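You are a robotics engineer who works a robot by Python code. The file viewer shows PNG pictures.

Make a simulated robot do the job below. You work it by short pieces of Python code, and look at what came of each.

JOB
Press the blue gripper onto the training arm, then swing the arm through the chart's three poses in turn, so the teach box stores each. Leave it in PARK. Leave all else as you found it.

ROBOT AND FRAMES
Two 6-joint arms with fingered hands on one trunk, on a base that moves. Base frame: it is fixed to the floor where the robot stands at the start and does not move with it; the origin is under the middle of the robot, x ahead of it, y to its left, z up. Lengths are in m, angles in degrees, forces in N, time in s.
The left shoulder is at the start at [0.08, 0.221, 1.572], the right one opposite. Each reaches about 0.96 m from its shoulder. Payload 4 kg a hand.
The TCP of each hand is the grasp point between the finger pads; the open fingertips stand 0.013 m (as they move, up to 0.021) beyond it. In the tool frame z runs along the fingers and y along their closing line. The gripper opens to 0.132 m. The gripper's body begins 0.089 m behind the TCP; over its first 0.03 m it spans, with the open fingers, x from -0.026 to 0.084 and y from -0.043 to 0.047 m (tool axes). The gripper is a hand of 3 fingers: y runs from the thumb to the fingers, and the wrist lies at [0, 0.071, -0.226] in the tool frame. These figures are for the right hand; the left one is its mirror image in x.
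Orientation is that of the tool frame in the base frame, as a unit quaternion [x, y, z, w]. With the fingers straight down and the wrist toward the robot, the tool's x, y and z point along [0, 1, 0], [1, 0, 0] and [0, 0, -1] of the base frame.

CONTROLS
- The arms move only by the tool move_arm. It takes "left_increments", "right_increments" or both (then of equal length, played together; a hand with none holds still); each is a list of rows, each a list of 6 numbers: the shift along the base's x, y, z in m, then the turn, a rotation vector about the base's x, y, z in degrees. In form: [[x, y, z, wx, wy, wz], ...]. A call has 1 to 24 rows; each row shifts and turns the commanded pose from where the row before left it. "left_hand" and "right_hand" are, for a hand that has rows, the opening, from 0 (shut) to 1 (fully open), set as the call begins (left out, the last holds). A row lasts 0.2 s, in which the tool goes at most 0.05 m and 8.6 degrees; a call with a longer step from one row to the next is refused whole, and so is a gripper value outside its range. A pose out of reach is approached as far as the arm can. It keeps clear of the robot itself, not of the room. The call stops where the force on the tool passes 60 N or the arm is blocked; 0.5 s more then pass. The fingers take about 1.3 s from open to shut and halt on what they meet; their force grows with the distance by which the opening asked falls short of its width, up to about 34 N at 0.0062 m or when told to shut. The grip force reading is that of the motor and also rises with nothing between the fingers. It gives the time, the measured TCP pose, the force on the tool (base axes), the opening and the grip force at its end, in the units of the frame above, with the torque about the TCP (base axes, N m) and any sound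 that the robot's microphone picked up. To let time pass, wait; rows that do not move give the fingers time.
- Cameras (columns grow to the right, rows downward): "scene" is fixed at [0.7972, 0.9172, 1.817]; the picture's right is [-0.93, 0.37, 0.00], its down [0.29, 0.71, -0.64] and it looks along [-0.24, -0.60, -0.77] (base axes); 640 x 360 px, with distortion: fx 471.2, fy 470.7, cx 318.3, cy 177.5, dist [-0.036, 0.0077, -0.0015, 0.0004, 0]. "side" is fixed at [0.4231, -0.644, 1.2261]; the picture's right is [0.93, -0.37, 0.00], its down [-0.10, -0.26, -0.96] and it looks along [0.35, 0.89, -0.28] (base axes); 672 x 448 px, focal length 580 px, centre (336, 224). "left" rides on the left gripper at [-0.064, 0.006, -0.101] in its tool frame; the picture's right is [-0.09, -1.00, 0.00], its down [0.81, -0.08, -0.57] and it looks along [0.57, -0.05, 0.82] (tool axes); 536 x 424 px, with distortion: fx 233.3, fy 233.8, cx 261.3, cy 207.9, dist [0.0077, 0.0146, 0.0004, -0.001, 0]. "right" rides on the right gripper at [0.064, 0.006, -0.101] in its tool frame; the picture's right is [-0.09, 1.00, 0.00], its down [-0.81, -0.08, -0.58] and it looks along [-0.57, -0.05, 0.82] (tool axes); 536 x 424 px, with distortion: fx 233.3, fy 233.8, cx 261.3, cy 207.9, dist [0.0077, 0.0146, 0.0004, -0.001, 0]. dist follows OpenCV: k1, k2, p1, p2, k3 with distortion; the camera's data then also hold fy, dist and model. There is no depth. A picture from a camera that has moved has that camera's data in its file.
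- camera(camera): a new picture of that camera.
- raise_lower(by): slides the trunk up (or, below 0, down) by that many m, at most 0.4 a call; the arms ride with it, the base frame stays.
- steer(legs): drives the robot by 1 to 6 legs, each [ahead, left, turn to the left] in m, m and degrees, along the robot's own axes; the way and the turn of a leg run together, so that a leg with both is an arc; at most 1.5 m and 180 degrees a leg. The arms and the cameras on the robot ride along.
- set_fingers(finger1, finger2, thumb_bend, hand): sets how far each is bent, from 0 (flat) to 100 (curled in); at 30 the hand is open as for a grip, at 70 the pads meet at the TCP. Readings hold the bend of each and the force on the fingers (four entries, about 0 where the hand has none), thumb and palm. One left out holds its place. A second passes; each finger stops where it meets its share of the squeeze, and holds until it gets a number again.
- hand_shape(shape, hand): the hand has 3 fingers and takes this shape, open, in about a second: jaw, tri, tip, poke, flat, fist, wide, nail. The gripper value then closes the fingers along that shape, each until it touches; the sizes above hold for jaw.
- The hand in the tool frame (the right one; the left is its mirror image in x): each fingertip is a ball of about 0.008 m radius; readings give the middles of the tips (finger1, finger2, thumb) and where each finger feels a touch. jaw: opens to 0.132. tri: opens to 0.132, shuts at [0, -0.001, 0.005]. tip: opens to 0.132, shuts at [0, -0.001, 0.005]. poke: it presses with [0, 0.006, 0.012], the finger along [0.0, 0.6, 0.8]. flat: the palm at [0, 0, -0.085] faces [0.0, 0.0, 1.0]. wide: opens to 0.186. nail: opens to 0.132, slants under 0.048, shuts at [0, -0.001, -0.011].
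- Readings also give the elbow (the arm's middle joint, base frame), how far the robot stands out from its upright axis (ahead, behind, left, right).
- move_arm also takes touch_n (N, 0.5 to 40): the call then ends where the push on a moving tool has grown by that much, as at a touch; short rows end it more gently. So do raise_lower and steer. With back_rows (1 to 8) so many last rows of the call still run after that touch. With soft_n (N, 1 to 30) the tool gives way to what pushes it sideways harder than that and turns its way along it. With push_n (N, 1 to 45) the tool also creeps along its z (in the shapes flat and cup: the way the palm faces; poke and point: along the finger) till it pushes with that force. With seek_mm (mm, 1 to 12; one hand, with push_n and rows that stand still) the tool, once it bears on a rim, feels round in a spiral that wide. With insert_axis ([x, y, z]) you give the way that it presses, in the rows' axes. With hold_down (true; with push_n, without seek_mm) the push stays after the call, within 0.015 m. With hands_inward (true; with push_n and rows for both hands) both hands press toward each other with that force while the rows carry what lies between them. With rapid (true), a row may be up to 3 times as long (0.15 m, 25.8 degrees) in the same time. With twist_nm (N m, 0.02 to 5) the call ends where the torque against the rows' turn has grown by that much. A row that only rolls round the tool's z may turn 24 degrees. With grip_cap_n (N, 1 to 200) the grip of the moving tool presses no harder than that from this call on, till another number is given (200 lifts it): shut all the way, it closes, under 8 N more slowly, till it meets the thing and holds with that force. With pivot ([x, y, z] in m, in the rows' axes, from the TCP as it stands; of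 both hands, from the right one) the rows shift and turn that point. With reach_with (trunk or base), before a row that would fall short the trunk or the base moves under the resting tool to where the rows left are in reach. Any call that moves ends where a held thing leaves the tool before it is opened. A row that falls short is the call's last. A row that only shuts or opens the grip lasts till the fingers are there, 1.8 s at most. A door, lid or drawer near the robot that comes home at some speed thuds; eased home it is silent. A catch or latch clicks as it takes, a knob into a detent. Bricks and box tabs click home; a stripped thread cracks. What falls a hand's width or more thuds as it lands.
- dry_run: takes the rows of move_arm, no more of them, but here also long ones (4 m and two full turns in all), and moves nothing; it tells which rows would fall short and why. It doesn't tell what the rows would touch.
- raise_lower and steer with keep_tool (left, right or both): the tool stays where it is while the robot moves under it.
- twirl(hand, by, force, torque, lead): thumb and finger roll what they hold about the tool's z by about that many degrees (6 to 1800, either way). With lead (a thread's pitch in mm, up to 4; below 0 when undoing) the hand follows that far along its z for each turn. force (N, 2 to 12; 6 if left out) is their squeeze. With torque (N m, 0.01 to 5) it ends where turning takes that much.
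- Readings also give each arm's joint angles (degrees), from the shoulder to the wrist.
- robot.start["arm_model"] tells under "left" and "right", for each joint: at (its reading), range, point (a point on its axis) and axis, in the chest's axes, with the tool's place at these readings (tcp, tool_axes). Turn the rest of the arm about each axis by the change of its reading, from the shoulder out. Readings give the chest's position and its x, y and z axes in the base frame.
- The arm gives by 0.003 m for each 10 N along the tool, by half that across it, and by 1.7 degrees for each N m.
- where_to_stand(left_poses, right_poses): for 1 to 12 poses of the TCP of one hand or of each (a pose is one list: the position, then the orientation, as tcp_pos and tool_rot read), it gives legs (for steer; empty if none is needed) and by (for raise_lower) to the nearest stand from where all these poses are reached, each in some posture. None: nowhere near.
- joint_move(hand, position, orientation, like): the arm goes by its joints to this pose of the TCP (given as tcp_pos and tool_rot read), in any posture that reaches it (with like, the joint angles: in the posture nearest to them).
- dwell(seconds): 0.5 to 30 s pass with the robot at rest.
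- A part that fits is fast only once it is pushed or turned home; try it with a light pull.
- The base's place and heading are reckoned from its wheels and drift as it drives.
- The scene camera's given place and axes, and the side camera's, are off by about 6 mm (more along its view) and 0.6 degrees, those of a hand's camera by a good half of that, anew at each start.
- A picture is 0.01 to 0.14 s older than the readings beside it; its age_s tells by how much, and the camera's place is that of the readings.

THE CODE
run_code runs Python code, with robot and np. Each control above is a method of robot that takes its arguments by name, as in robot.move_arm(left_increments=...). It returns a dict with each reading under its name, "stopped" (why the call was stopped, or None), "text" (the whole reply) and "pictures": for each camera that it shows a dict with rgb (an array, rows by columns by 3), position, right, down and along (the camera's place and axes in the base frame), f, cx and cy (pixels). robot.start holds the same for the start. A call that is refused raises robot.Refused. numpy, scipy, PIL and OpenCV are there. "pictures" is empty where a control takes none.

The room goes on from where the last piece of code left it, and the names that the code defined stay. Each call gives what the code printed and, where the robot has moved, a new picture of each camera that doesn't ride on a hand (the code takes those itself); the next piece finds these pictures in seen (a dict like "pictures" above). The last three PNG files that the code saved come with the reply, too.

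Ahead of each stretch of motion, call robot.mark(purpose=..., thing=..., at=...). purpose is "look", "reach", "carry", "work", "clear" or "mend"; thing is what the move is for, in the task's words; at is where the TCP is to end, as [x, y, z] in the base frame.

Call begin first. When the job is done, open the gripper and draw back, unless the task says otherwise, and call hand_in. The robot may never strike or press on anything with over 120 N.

Request:
begin()

```text
The code runs in /workdir/runs/start0.
clock: 0.0
left_tcp_pos: [0.6289, 0.2635, 0.9852]
left_tool_rot: [0.707, 0.707, -0.001, 0.0]
left_ft_force: [-0.6, 0.2, 0.9]
left_ft_torque: [0.02, 0.0, -0.01]
left_opening: 0.1322
left_finger_force: 0.0
left_shape: jaw
left_bend: [30.0, 30.0, 30.0]
left_finger forces: [0.0, 0.0, 0.0, 0.1, 0.1, 0.0]
left_fingertips: [[-0.0122, 0.074, 0.0047], [0.0122, 0.0732, 0.0044], [-0.0003, -0.0755, 0.0037]]
left_joint angles: [3.9, 45.6, 0.0, 29.8, -2.8, -115.2, -4.2]
left_elbow: [0.3726, 0.2433, 1.3372]
right_tcp_pos: [0.6337, -0.2491, 0.9946]
right_tool_rot: [0.707, 0.707, 0.0, -0.001]
right_ft_force: [0.3, -0.2, 0.3]
right_ft_torque: [-0.01, 0.02, 0.0]
right_opening: 0.1319
right_finger_force: 0.2
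right_shape: jaw
right_bend: [30.0, 30.0, 30.0]
right_finger forces: [0.0, 0.0, 0.0, 0.0, 0.0, 0.0]
right_fingertips: [[0.0118, 0.0738, 0.0054], [-0.0121, 0.0744, 0.0049], [0.0003, -0.0755, 0.0035]]
right_joint angles: [2.7, 46.4, 0.0, 29.9, -1.9, -116.1, -2.9]
right_elbow: [0.3774, -0.2361, 1.3397]
trunk travel left (down, up): [-0.824, 0.016]
robot x, y, heading: [-0.0003, 0.0002, 0.1]
stands out: [0.761, 0.29, 0.305, 0.296]
chest position: [0.0045, -0.0007, 1.5717]
chest axes: [[1.0, 0.0, -0.0039], [0.0, 1.0, 0.0], [0.0039, 0.0, 1.0]]
at 0 s; pictures: scene, side
```

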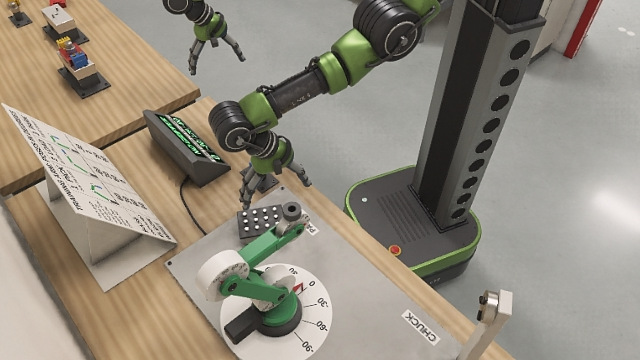

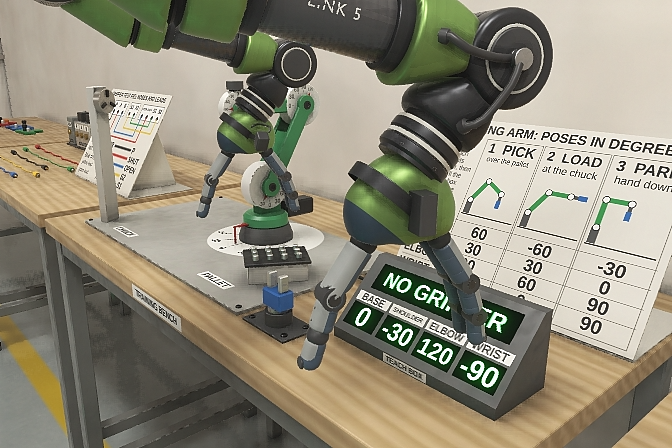

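```python
from PIL import Image
import cv2, json
print(robot.start.keys())
print(robot.start['arm_model'])
def save(p,name,scale=1,crop=None):
    im=Image.fromarray(np.asarray(p['rgb']).astype(np.uint8))
    if crop: im=im.crop(crop)
    if scale!=1: im=im.resize((int(im.width*scale),int(im.height*scale)),Image.LANCZOS)
    im.save(name)
P={}
for c in ['left','right','scene','side']:
    r=robot.camera(camera=c)
    P[c]=r['pictures'][c]
    print(c,{k:v for k,v in P[c].items() if k!='rgb'})
save(P['left'],'l.png',2);save(P['right'],'r.png',2);save(P['scene'],'sc.png',2)
save(P['side'],'/tmp/side.png',2)
```

```text
dict_keys(['stopped', 'text', 'clock', 'left_tcp_pos', 'left_tool_rot', 'left_ft_force', 'left_ft_torque', 'left_opening', 'left_finger_force', 'left_shape', 'left_bend', 'left_finger forces', 'left_fingertips', 'left_joint angles', 'left_elbow', 'right_tcp_pos', 'right_tool_rot', 'right_ft_force', 'right_ft_torque', 'right_opening', 'right_finger_force', 'right_shape', 'right_bend', 'right_finger forces', 'right_fingertips', 'right_joint angles', 'right_elbow', 'trunk travel left (down, up)', 'robot x, y, heading', 'stands out', 'chest position', 'chest axes', 'pictures', 'arm_model'])
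{'left': {'at': [3.95, 45.63, 0.0, 29.84, -2.78, -115.24, -4.21], 'range': [[-107.0, 107.0], [-66.0, 124.0], [0.0, 0.0], [2.0, 147.0], [-164.0, 164.0], [-115.0, 115.0], [-172.0, 172.0]], 'point': [[0.0735, 0.2208, 0.104], [0.0739, 0.2208, 0.0004], [0.1545, 0.2263, -0.0779], [0.3687, 0.2411, -0.2335], [0.4652, 0.2477, -0.2973], [0.69, 0.2632, -0.3548], [0.6453, 0.2632, -0.4087]], 'axis': [[-0.0039, 0.0, 1.0], [0.0688, -0.9976, 0.0002], [0.0, 0.0, 0.0], [0.0688, -0.9976, 0.0002], [-0.9667, -0.0667, 0.2471], [0.0568, -0.9973, -0.0468], [0.638, 0.0002, 0.77]], 'slides': [False, False, False, False, False, False, False], 'tcp': [0.6207, 0.2632, -0.5809], 'tool_axes': [[-0.0002, 1.0, -0.0001], [1.0, 0.0002, 0.0062], [0.0062, -0.0001, -1.0]]}, 'right': {'at': [2.7, 46.41, 0.0, 29.88, -1.93, -116.1, -2.93], 'range': [[-107.0, 107.0], [-66.0, 124.0], [0.0, 0.0], [2.0, 147.0], [-164.0, 164.0], [-115.0, 115.0], [-172.0, 172.0]], 'point': [[0.0735, -0.2209, 0.104], [0.0739, -0.2209, 0.0004], [0.1556, -0.2247, -0.0768], [0.3723, -0.2349, -0.2295], [0.4697, -0.2395, -0.292], [0.6956, -0.2502, -0.3462], [0.651, -0.2502, -0.4001]], 'axis': [[0.0039, 0.0, -1.0], [-0.0472, -0.9989, -0.0002], [0.0, 0.0, 0.0], [-0.0472, -0.9989, -0.0002], [0.9713, -0.0458, -0.2333], [-0.0393, -0.9987, 0.0325], [-0.6379, 0.0, -0.7701]], 'slides': [False, False, False, False, False, False, False], 'tcp': [0.6263, -0.2502, -0.5723], 'tool_axes': [[0.0, 1.0, 0.0], [1.0, 0.0, 0.0063], [0.0063, 0.0, -1.0]]}}
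left {'position': array([0.6344, 0.1993, 1.0862]), 'right': array([-0.9957, -0.093 ,  0.0018]), 'down': array([-0.0751,  0.8146,  0.5752]), 'along': array([-0.0549,  0.5726, -0.818 ]), 'f': 233.3, 'cx': 261.3, 'cy': 207.9, 'fy': 233.8, 'dist': array([ 0.0077,  0.0146,  0.0004, -0.001 ,  0.    ]), 'model': 'radial', 'age_s': 0.023}
right {'position': array([ 0.6406, -0.1861,  1.0962]), 'right': array([ 0.9957, -0.0926, -0.0024]), 'down': array([-0.0744, -0.8149,  0.5748]), 'along': array([-0.0552, -0.5721, -0.8184]), 'f': 233.3, 'cx': 261.3, 'cy': 207.9, 'fy': 233.8, 'dist': array([ 0.0077,  0.0146,  0.0004, -0.001 ,  0.    ]), 'model': 'radial', 'age_s': 0.023}
scene {'position': array([0.7972, 0.9172, 1.817 ]), 'right': array([-0.9277,  0.3733,  0.    ]), 'down': array([ 0.2859,  0.7106, -0.6429]), 'along': array([-0.24  , -0.5964, -0.7659]), 'f': 471.2, 'cx': 318.3, 'cy': 177.5, 'fy': 470.7, 'dist': array([-0.036 ,  0.0077, -0.0015,  0.0004,  0.    ]), 'model': 'radial', 'age_s': 0.028}
side {'position': array([ 0.4231, -0.644 ,  1.2261]), 'right': array([ 0.9296, -0.3686,  0.    ]), 'down': array([-0.1036, -0.2612, -0.9597]), 'along': array([ 0.3537,  0.8921, -0.281 ]), 'f': 580.3, 'cx': 336.0, 'cy': 224.0, 'age_s': 0.044}
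at 0 s; pictures: r.png, sc.png, side.png
```

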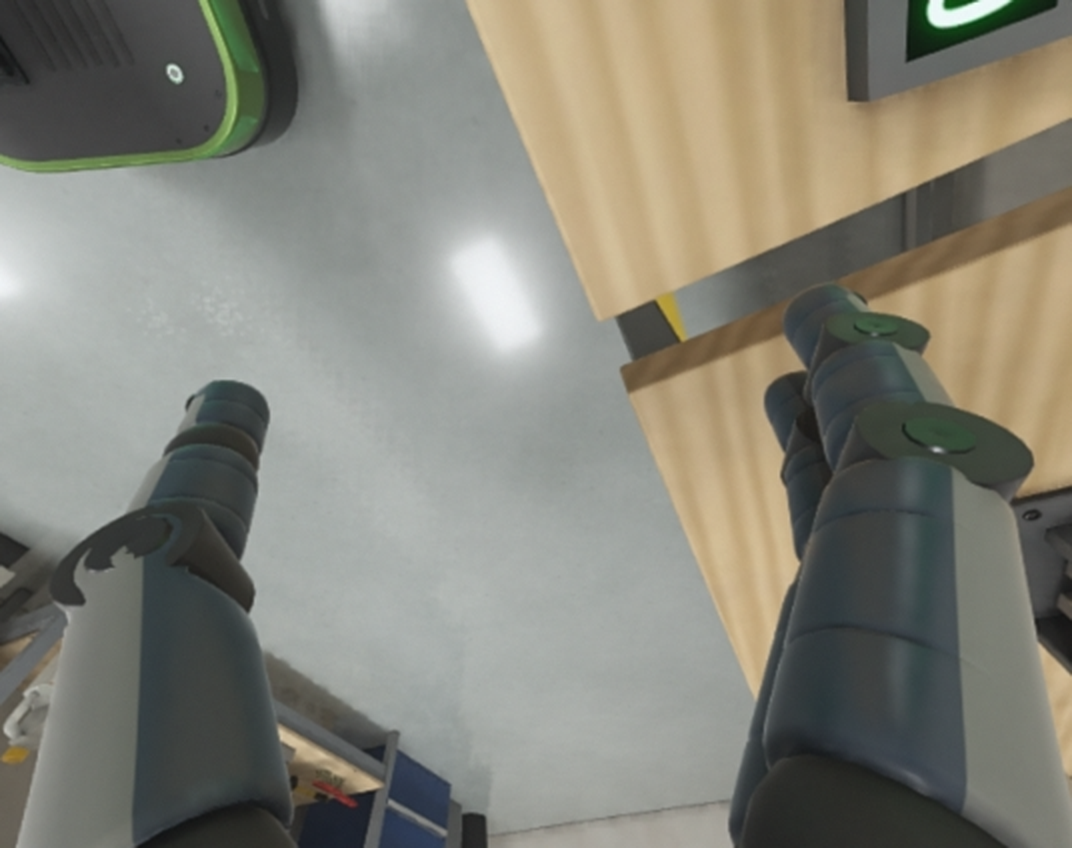

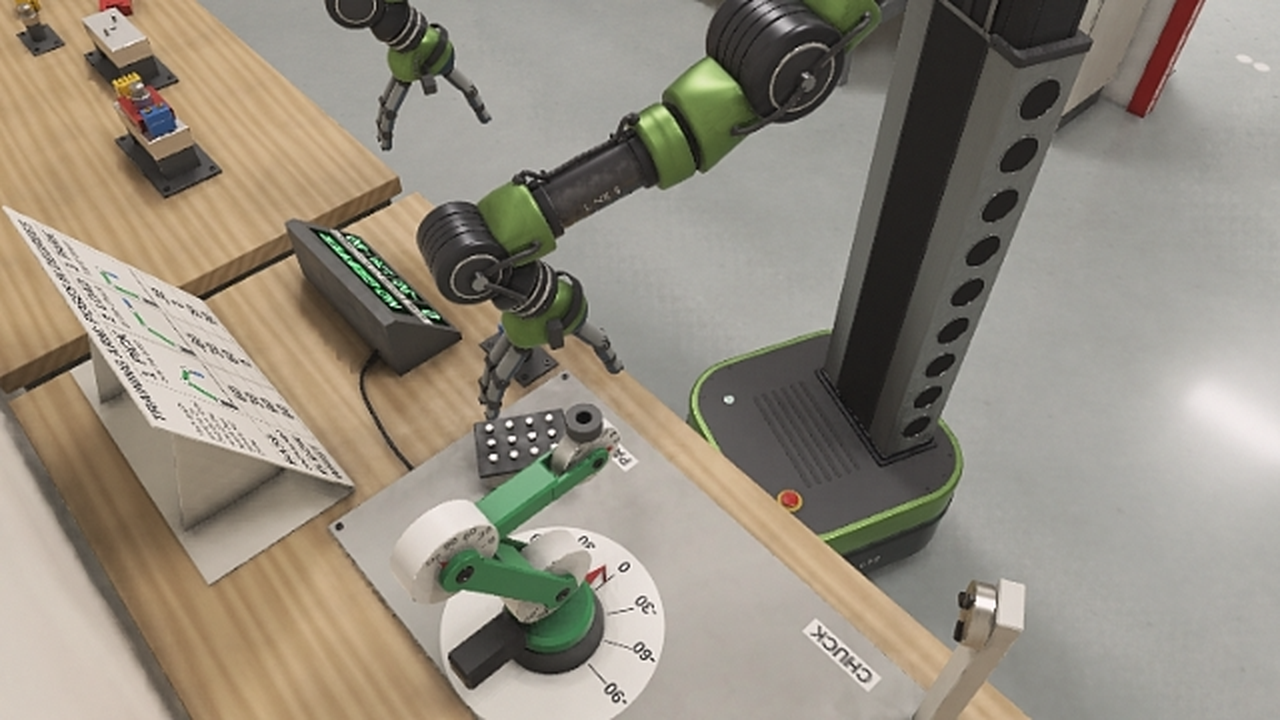

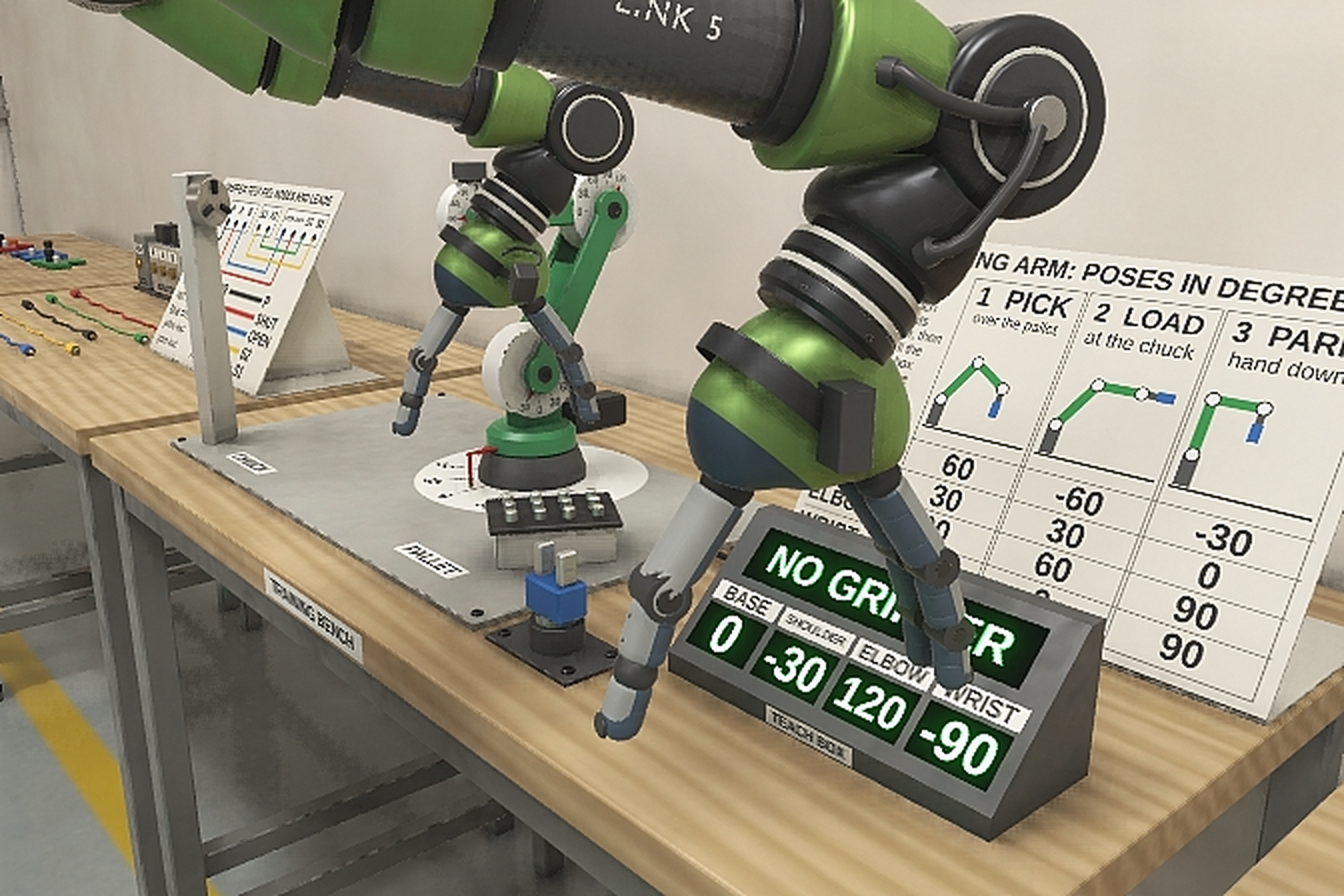

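View /workdir/runs/start0/l.png

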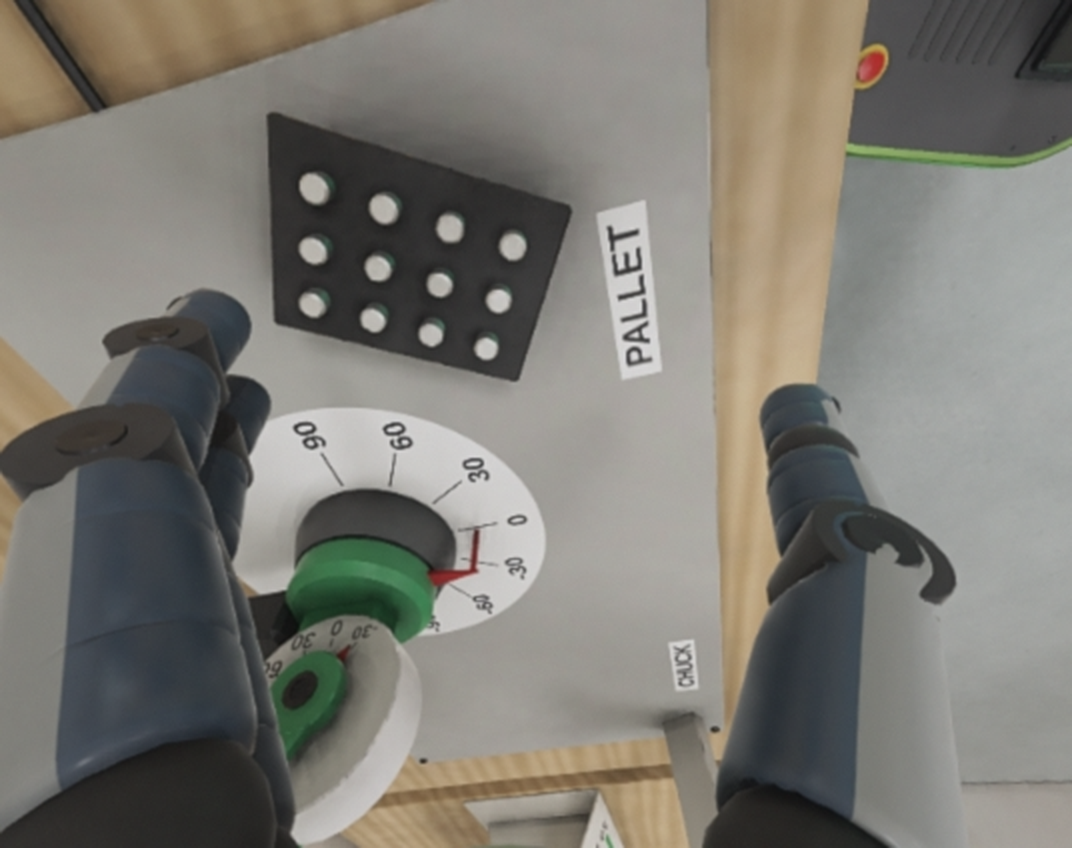

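```python
from scipy.spatial.transform import Rotation as Rot
def Kd(p):
    K=np.array([[p['f'],0,p['cx']],[0,p.get('fy',p['f']),p['cy']],[0,0,1.]])
    return K,np.asarray(p.get('dist',np.zeros(5)),float)
def Rc(p): return np.array([p['right'],p['down'],p['along']],float)
def ray(p,u,v):
    K,d=Kd(p)
    n=cv2.undistortPoints(np.array([[[u,v]]],float),K,d)[0,0]
    r=Rc(p).T@np.array([n[0],n[1],1.]); return np.asarray(p['position'],float),r/np.linalg.norm(r)
def proj(p,X):
    K,d=Kd(p); X=np.atleast_2d(np.asarray(X,float))
    Xc=(X-np.asarray(p['position']))@Rc(p).T
    return cv2.projectPoints(Xc,np.zeros(3),np.zeros(3),K,d)[0][:,0]
def onz(p,u,v,z):
    o,r=ray(p,u,v); return o+r*(z-o[2])/r[2]
def tri(*obs):
    A=np.zeros((3,3));b=np.zeros(3);rs=[]
    for p,u,v in obs:
        o,r=ray(p,u,v);M=np.eye(3)-np.outer(r,r);A+=M;b+=M@o;rs.append((o,M))
    X=np.linalg.solve(A,b)
    return X,[round(float(np.linalg.norm(M@(X-o))),4) for o,M in rs]
def zoom(p,name,crop,scale,step=10):
    from PIL import ImageDraw
    im=Image.fromarray(np.asarray(p['rgb']).astype(np.uint8)).crop(crop)
    im=im.resize((im.width*scale,im.height*scale),Image.BICUBIC)
    d=ImageDraw.Draw(im)
    for x in range((crop[0]//step+1)*step,crop[2],step):
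        X=(x-crop[0]+.5)*scale; d.line([(X,0),(X,8)],fill=(255,0,0)); d.text((X+2,8),str(x),fill=(255,0,0))
    for y in range((crop[1]//step+1)*step,crop[3],step):
        Y=(y-crop[1]+.5)*scale; d.line([(0,Y),(8,Y)],fill=(255,0,0)); d.text((10,Y-5),str(y),fill=(255,0,0))
    im.save(name)
np.set_printoptions(precision=4,suppress=True)
zoom(P['scene'],'a.png',(180,180,350,360),6)
zoom(P['side'],'b.png',(190,70,340,360),4)
# rectify chart from scene camera
src=np.float32([[2,103],[65,206],[176,243],[100,150]])
im=P['scene']['rgb']
zoom(P['scene'],'c.png',(0,90,190,260),6)
```

```text
at 0 s; pictures: a.png, b.png, c.png
```

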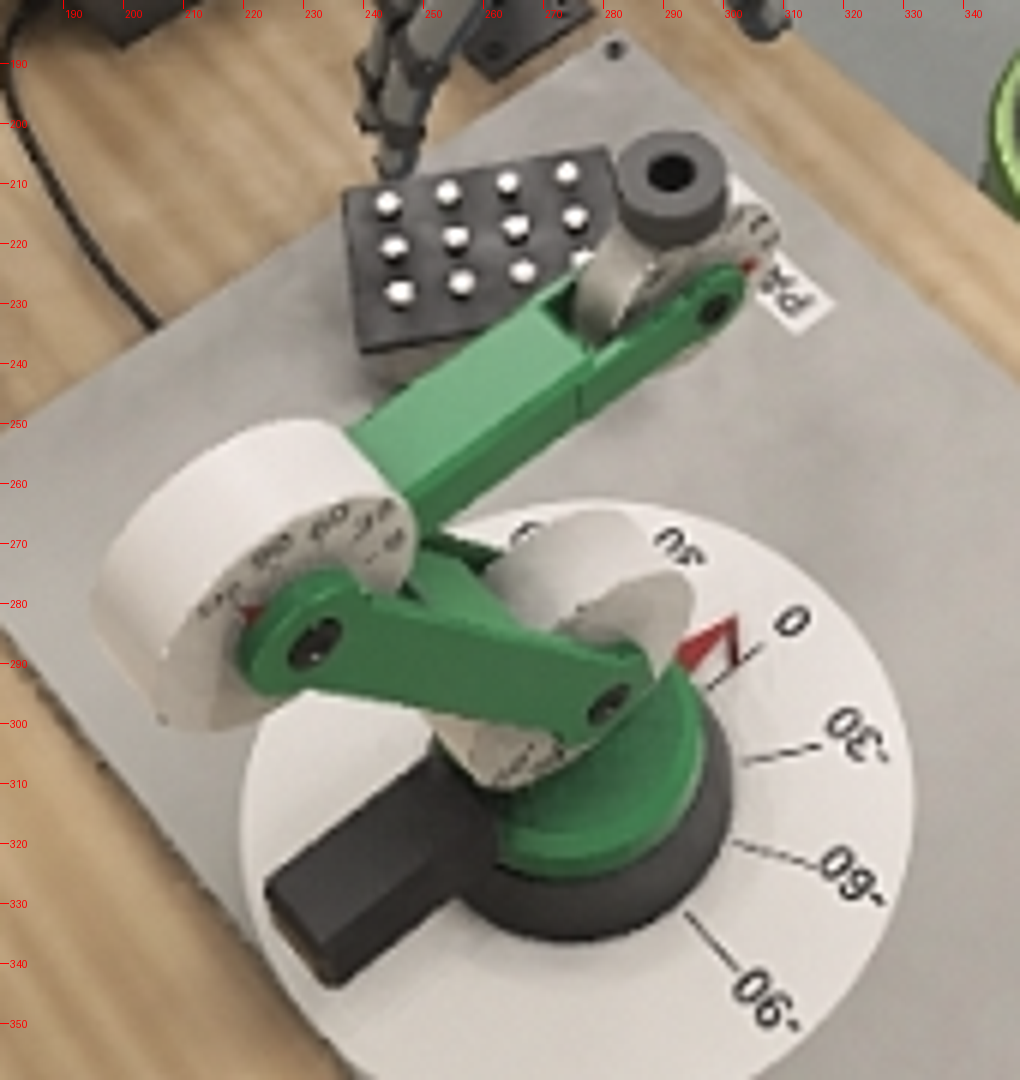

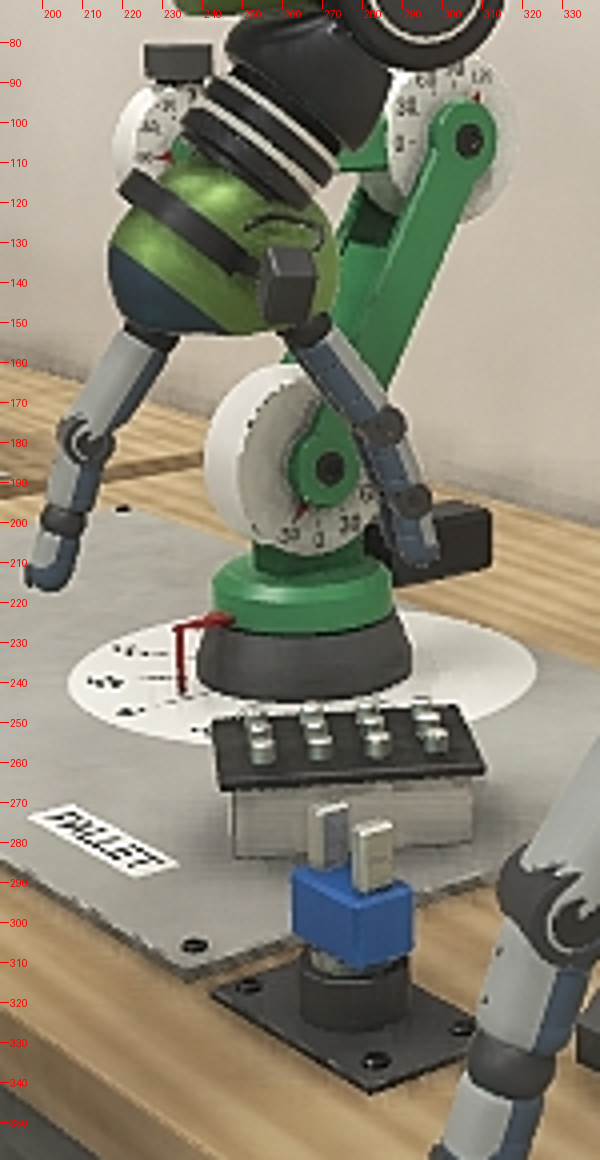

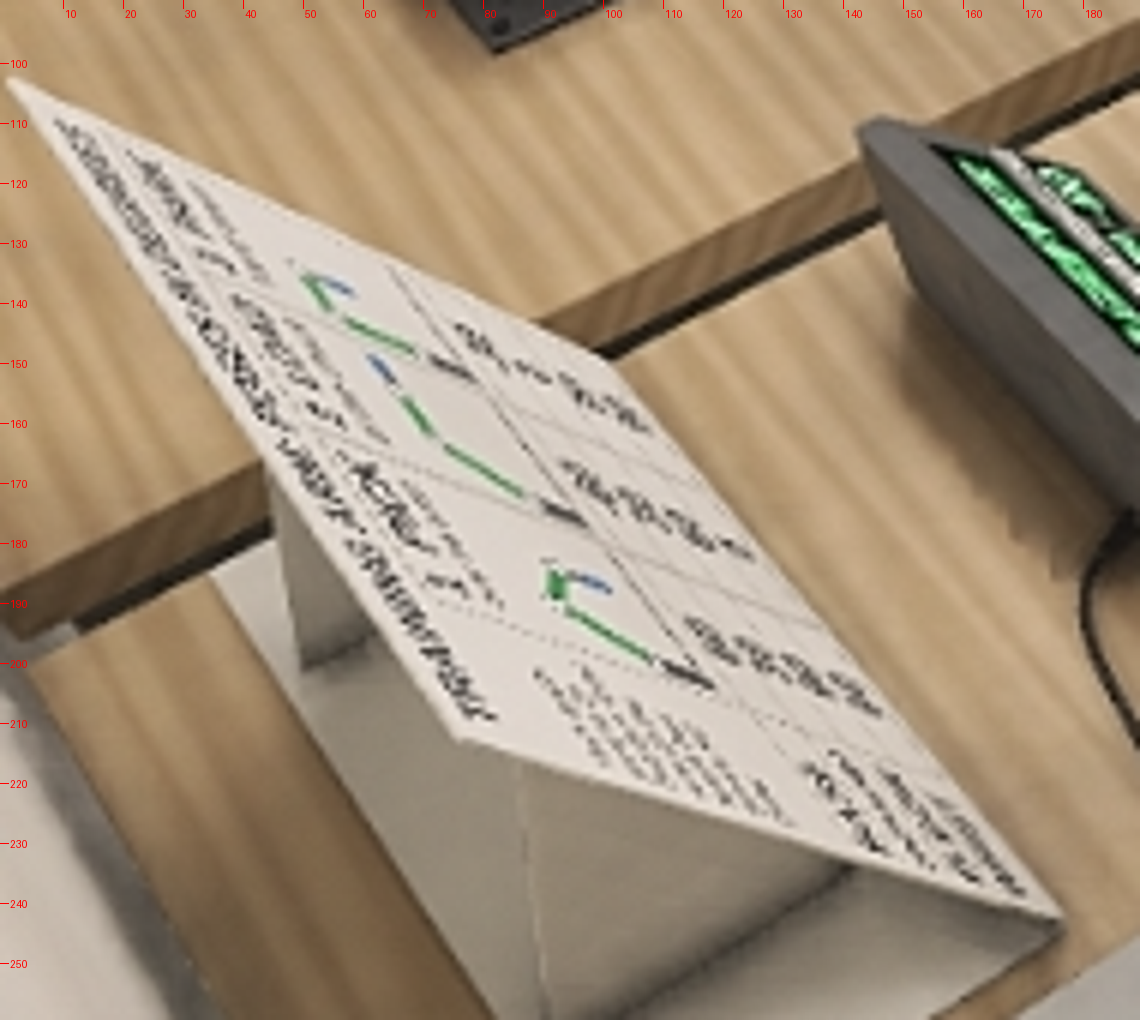

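```python
S,D,L=P['scene'],P['side'],P['left']
print('screw',tri((S,281.5,187.7),(D,238,305.7)))
print('flange',tri((S,291,208.3),(D,233.8,80.5)))
print('pallet corner near-right',tri((S,280.5,204),(D,244,264),(L,285,104)))
print('pallet corner far-right',tri((S,236.3,211),(D,310.5,261),(L,135,57)))
print('pallet corner far-left',tri((S,239.5,237.5),(D,303.5,246),(L,137.5,161)))
print('pointer tip',tri((S,302,290),(D,234.8,242.5),(L,238,265)))
print('stand corner',tri((S,261.8,192.5),(D,242,318)))
print('shoulder axle -y',tri((D,271.8,186.3),(L,150,344)))
zoom(S,'a.png',(220,130,330,230),9)
zoom(D,'b.png',(235,260,320,350),11,5)
src=np.float32([[75.5,212.5],[0.5,102],[100.5,149.5],[177,243]])
dst=np.float32([[0,0],[1000,0],[1000,700],[0,700]])
H=cv2.getPerspectiveTransform(src,dst)
Image.fromarray(cv2.warpPerspective(np.asarray(S['rgb']).astype(np.uint8),H,(1000,700),flags=cv2.INTER_CUBIC)).save('c.png')
```

```text
screw (array([0.5915, 0.1675, 0.8571]), [0.0072, 0.0072])
flange (array([0.6612, 0.4661, 1.1784]), [0.0037, 0.0037])
pallet corner near-right (array([0.6164, 0.239 , 0.8938]), [0.0089, 0.0055, 0.0053])
pallet corner far-right (array([0.7243, 0.2193, 0.8913]), [0.0069, 0.0052, 0.0045])
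pallet corner far-left (array([0.7385, 0.2977, 0.8921]), [0.0063, 0.0052, 0.0035])
pointer tip (array([0.6461, 0.461 , 0.8607]), [0.0063, 0.004, 0.0033])
stand corner (array([0.6184, 0.155 , 0.8399]), [0.0309, 0.0309])
shoulder axle -y (array([0.719 , 0.4469, 0.975 ]), [0.0001, 0.0001])
at 0 s; pictures: a.png, b.png, c.png
```

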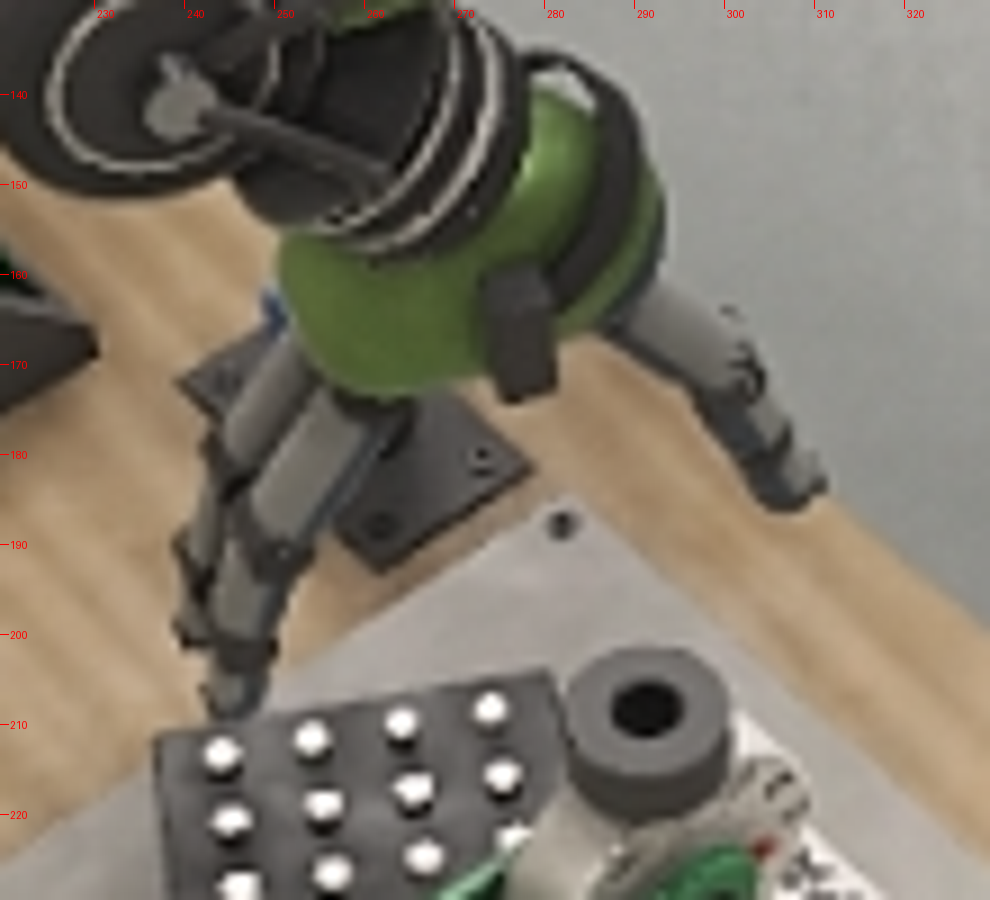

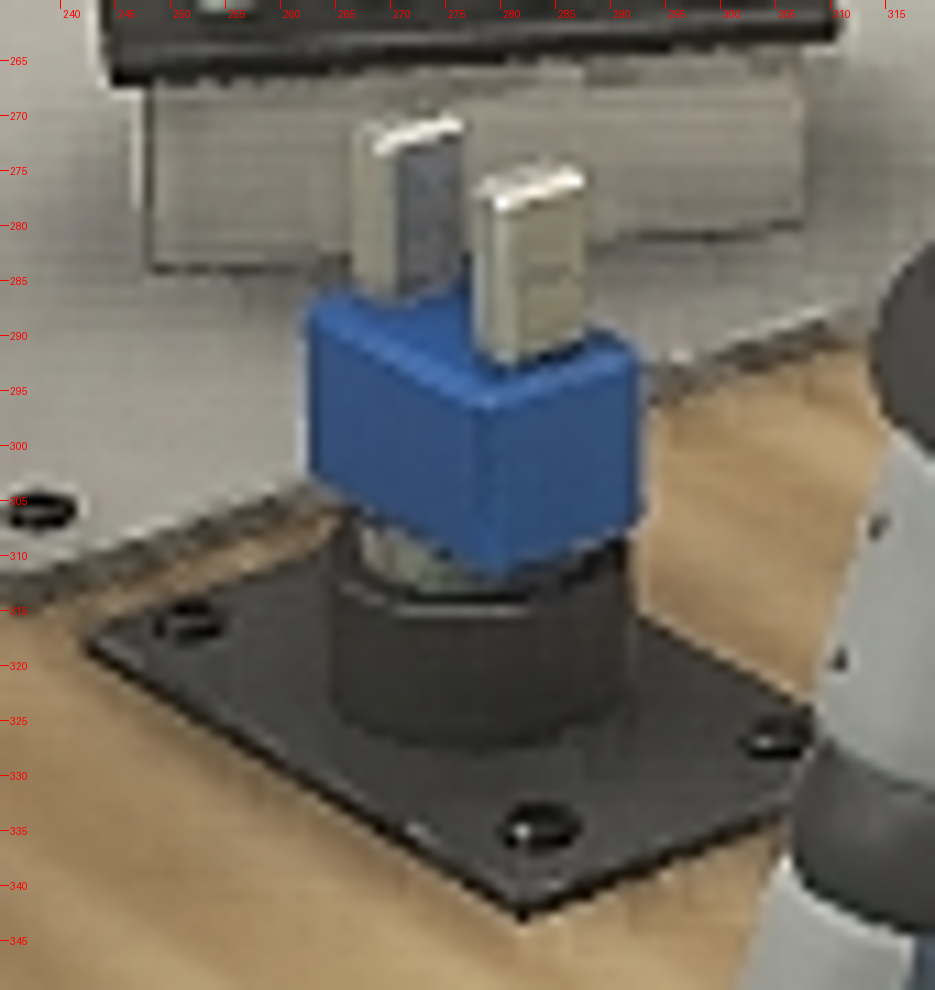

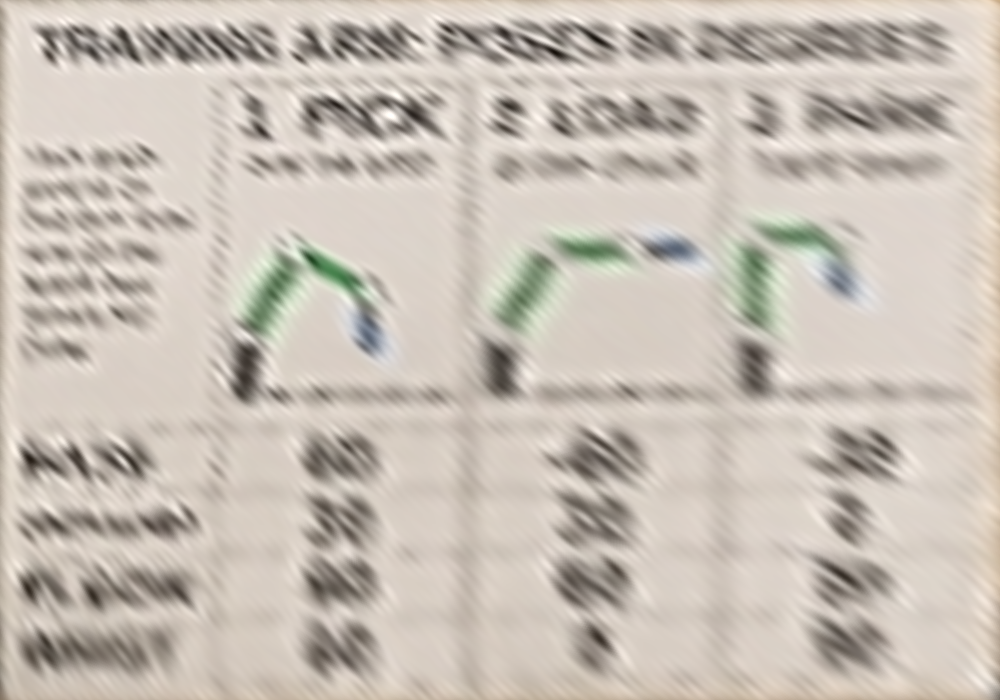

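```python
zt=0.853
print('stand side',[onz(D,*q,zt) for q in [(242,317.5),(282,342.5),(251.5,316),(283.3,334.7),(305,326.5)]])
print('stand scene',[onz(S,*q,zt) for q in [(278.5,181.3),(261.8,193),(239,171.8),(273,180.5),(261.8,188),(244.7,172)]])
print('screw near-left',tri((S,273,180.5),(D,251.5,316)),'far-right',tri((S,244.7,172),(D,305,326.5)))
# plate screws
for nm,q in [('NR',(281.5,187.7)),('FR',(169.3,263))]: print(nm,onz(S,*q,0.857))
for nm,q in [('NR',(238,305.7)),('NL',(90.5,220)),('FL',(220,196.5))]: print(nm,onz(D,*q,0.857))
for nm,q in [('NL',(357.5,364.5)),('FL',(211.5,380.5))]: print('L',nm,onz(L,*q,0.857))
# fingertips in cameras
def tips(r,h):
    R=Rot.from_quat(r[h+'_tool_rot']).as_matrix()
    return np.asarray(r[h+'_tcp_pos'])+np.asarray(r[h+'_fingertips'])@R.T
r0=robot.start
from PIL import ImageDraw
def overlay(p,name,pts,scale=2,crop=None,lines=(),rad=3):
    im=Image.fromarray(np.asarray(p['rgb']).astype(np.uint8))
    if crop is None: crop=(0,0,im.width,im.height)
    im=im.crop(crop); im=im.resize((im.width*scale,im.height*scale),Image.BICUBIC); d=ImageDraw.Draw(im)
    f=lambda X:(proj(p,X)-np.array(crop[:2])+.5)*scale
    if len(pts):
        for u,v in f(pts): d.ellipse([u-rad,v-rad,u+rad,v+rad],outline=(255,0,0))
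    for l in lines: d.line([tuple(x) for x in f(l)],fill=(255,0,255))
    im.save(name)
T=np.vstack([tips(r0,'left'),tips(r0,'right')])
overlay(S,'a.png',T,5,(170,30,330,230));overlay(D,'b.png',T,3,(180,160,510,390));overlay(L,'c.png',T[:3],2)
```

```text
stand side [array([0.5828, 0.1351, 0.853 ]), array([0.6156, 0.0389, 0.853 ]), array([0.597, 0.135, 0.853]), array([0.6237, 0.0601, 0.853 ]), array([0.6597, 0.0729, 0.853 ])]
stand scene [array([0.598 , 0.1394, 0.853 ]), array([0.6512, 0.1606, 0.853 ]), array([0.6864, 0.068 , 0.853 ]), array([0.6107, 0.1313, 0.853 ]), array([0.6461, 0.1446, 0.853 ]), array([0.6723, 0.0744, 0.853 ])]
screw near-left (array([0.6038, 0.1329, 0.8532]), [0.0071, 0.0071]) far-right (array([0.6666, 0.0752, 0.8516]), [0.0058, 0.0058])
NR [0.5986 0.1661 0.857 ]
FR [0.9138 0.2813 0.857 ]
NR [0.5846 0.1699 0.857 ]
NL [0.3708 0.7682 0.857 ]
FL [0.6939 0.8889 0.857 ]
L NL [0.3652 0.7645 0.857 ]
L FL [0.692  0.8826 0.857 ]
at 0 s; pictures: a.png, b.png, c.png
```

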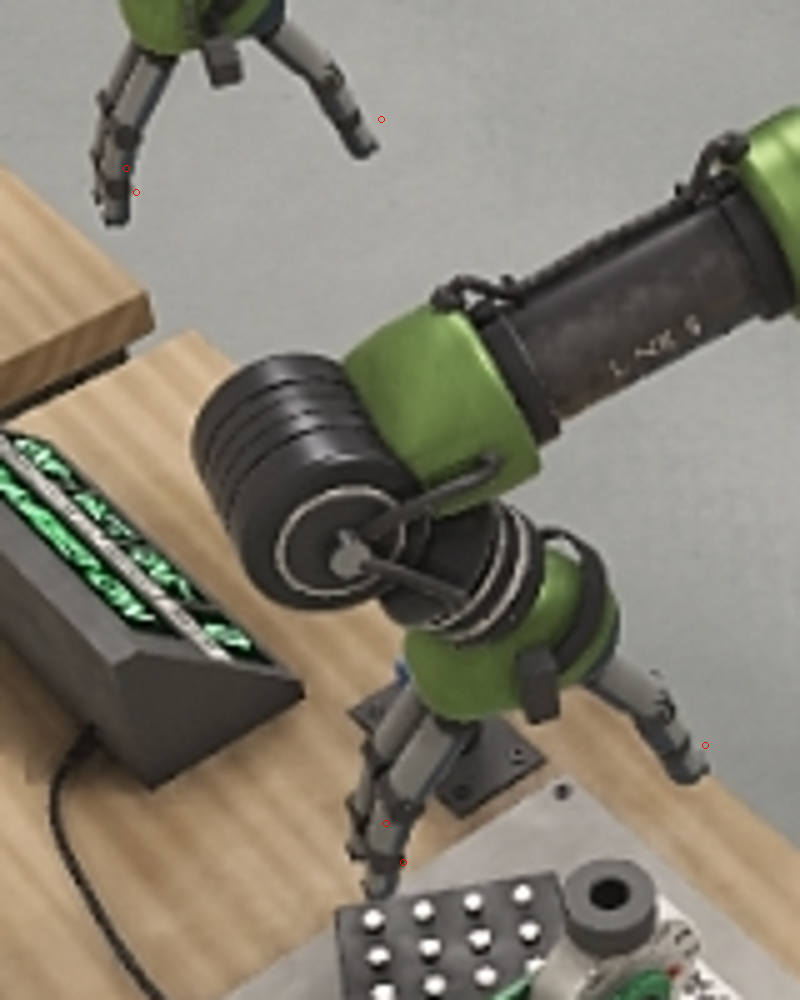

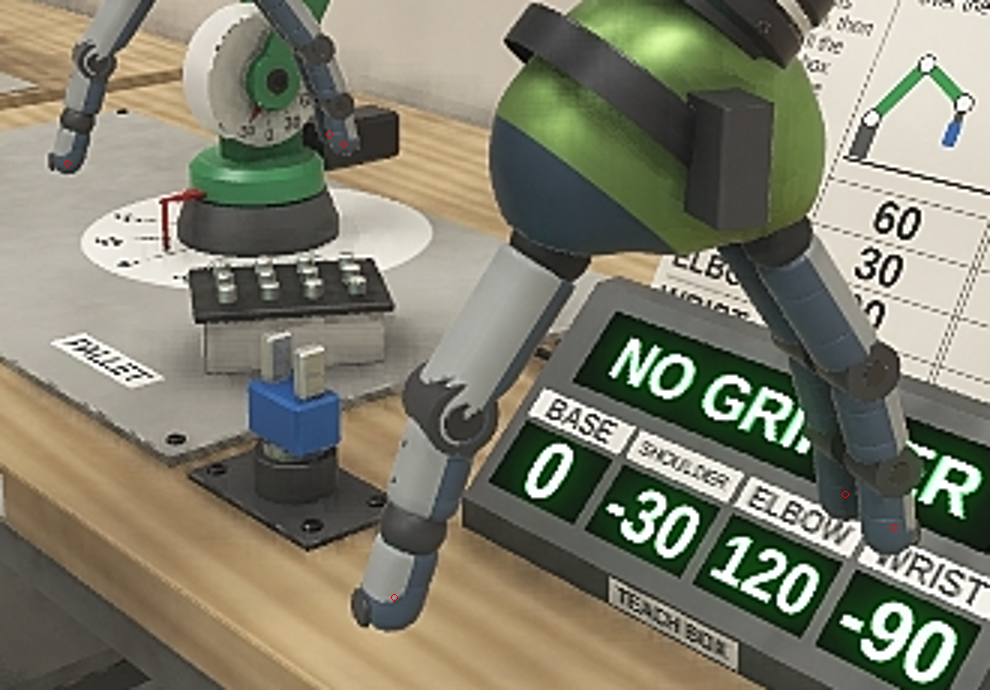

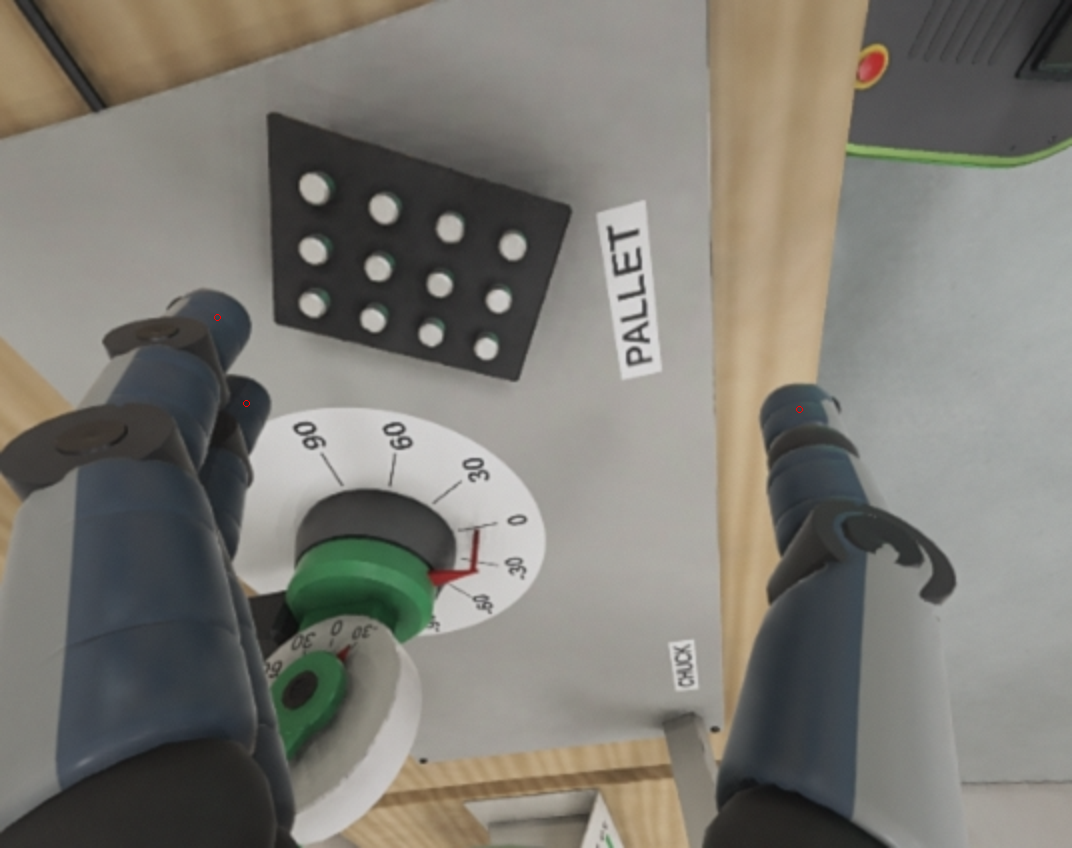

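```python
def cen(p,u,v,r=4,dark=False,fr=0.5):
    g=np.asarray(p['rgb']).astype(float).mean(2)
    if dark: g=-g
    for _ in range(3):
        ui,vi=int(round(u)),int(round(v))
        w=g[vi-r:vi+r+1,ui-r:ui+r+1]; yy,xx=np.mgrid[vi-r:vi+r+1,ui-r:ui+r+1]
        m=((xx-u)**2+(yy-v)**2<=r*r+.5)
        hi=w[m].max(); lo=np.percentile(w[m],15)
        ww=np.clip(w-(lo+fr*(hi-lo)),0,None)*m
        u,v=(ww*xx).sum()/ww.sum(),(ww*yy).sum()/ww.sum()
    return (round(u,2),round(v,2))
pegL=[(315,188),(384,208),(450,227),(512,245),(314,249),(378,267),(439,284),(498,300),(313,303),(373,318),(431,333),(486,348)]
pegL=[cen(L,u/2,v/2,10) for u,v in pegL]
pegS=[(243.6,213),(253.8,211),(263.7,209.5),(273.6,208),(244.8,220.3),(255,218.6),(265,217),(275,215.3),(245.8,227.7),(256,226),(266.2,224.3)]
pegS=[cen(S,u,v,3) for u,v in pegS]
print(pegL,pegS)
zoom(L,'a.png',(110,195,290,424),5)
zoom(D,'b.png',(200,150,330,270),8,5)
zoom(D,'c.png',(60,70,330,250),4,10)
```

```text
[(np.float64(156.34), np.float64(93.72)), (np.float64(191.36), np.float64(104.07)), (np.float64(224.57), np.float64(113.88)), (np.float64(256.11), np.float64(122.97)), (np.float64(156.11), np.float64(124.91)), (np.float64(188.67), np.float64(133.86)), (np.float64(219.62), np.float64(141.8)), (np.float64(249.01), np.float64(149.93)), (np.float64(155.55), np.float64(152.06)), (np.float64(186.15), np.float64(159.64)), (np.float64(215.09), np.float64(167.04)), (np.float64(242.87), np.float64(173.93))] [(np.float64(244.14), np.float64(213.17)), (np.float64(254.04), np.float64(211.46)), (np.float64(264.08), np.float64(209.75)), (np.float64(274.01), np.float64(208.18)), (np.float64(245.27), np.float64(220.57)), (np.float64(255.55), np.float64(218.72)), (np.float64(265.66), np.float64(217.04)), (np.float64(275.27), np.float64(215.65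)), (np.float64(246.19), np.float64(228.04)), (np.float64(256.52), np.float64(226.56)), (np.float64(266.75), np.float64(224.67))]
at 0 s; pictures: a.png, b.png, c.png
```

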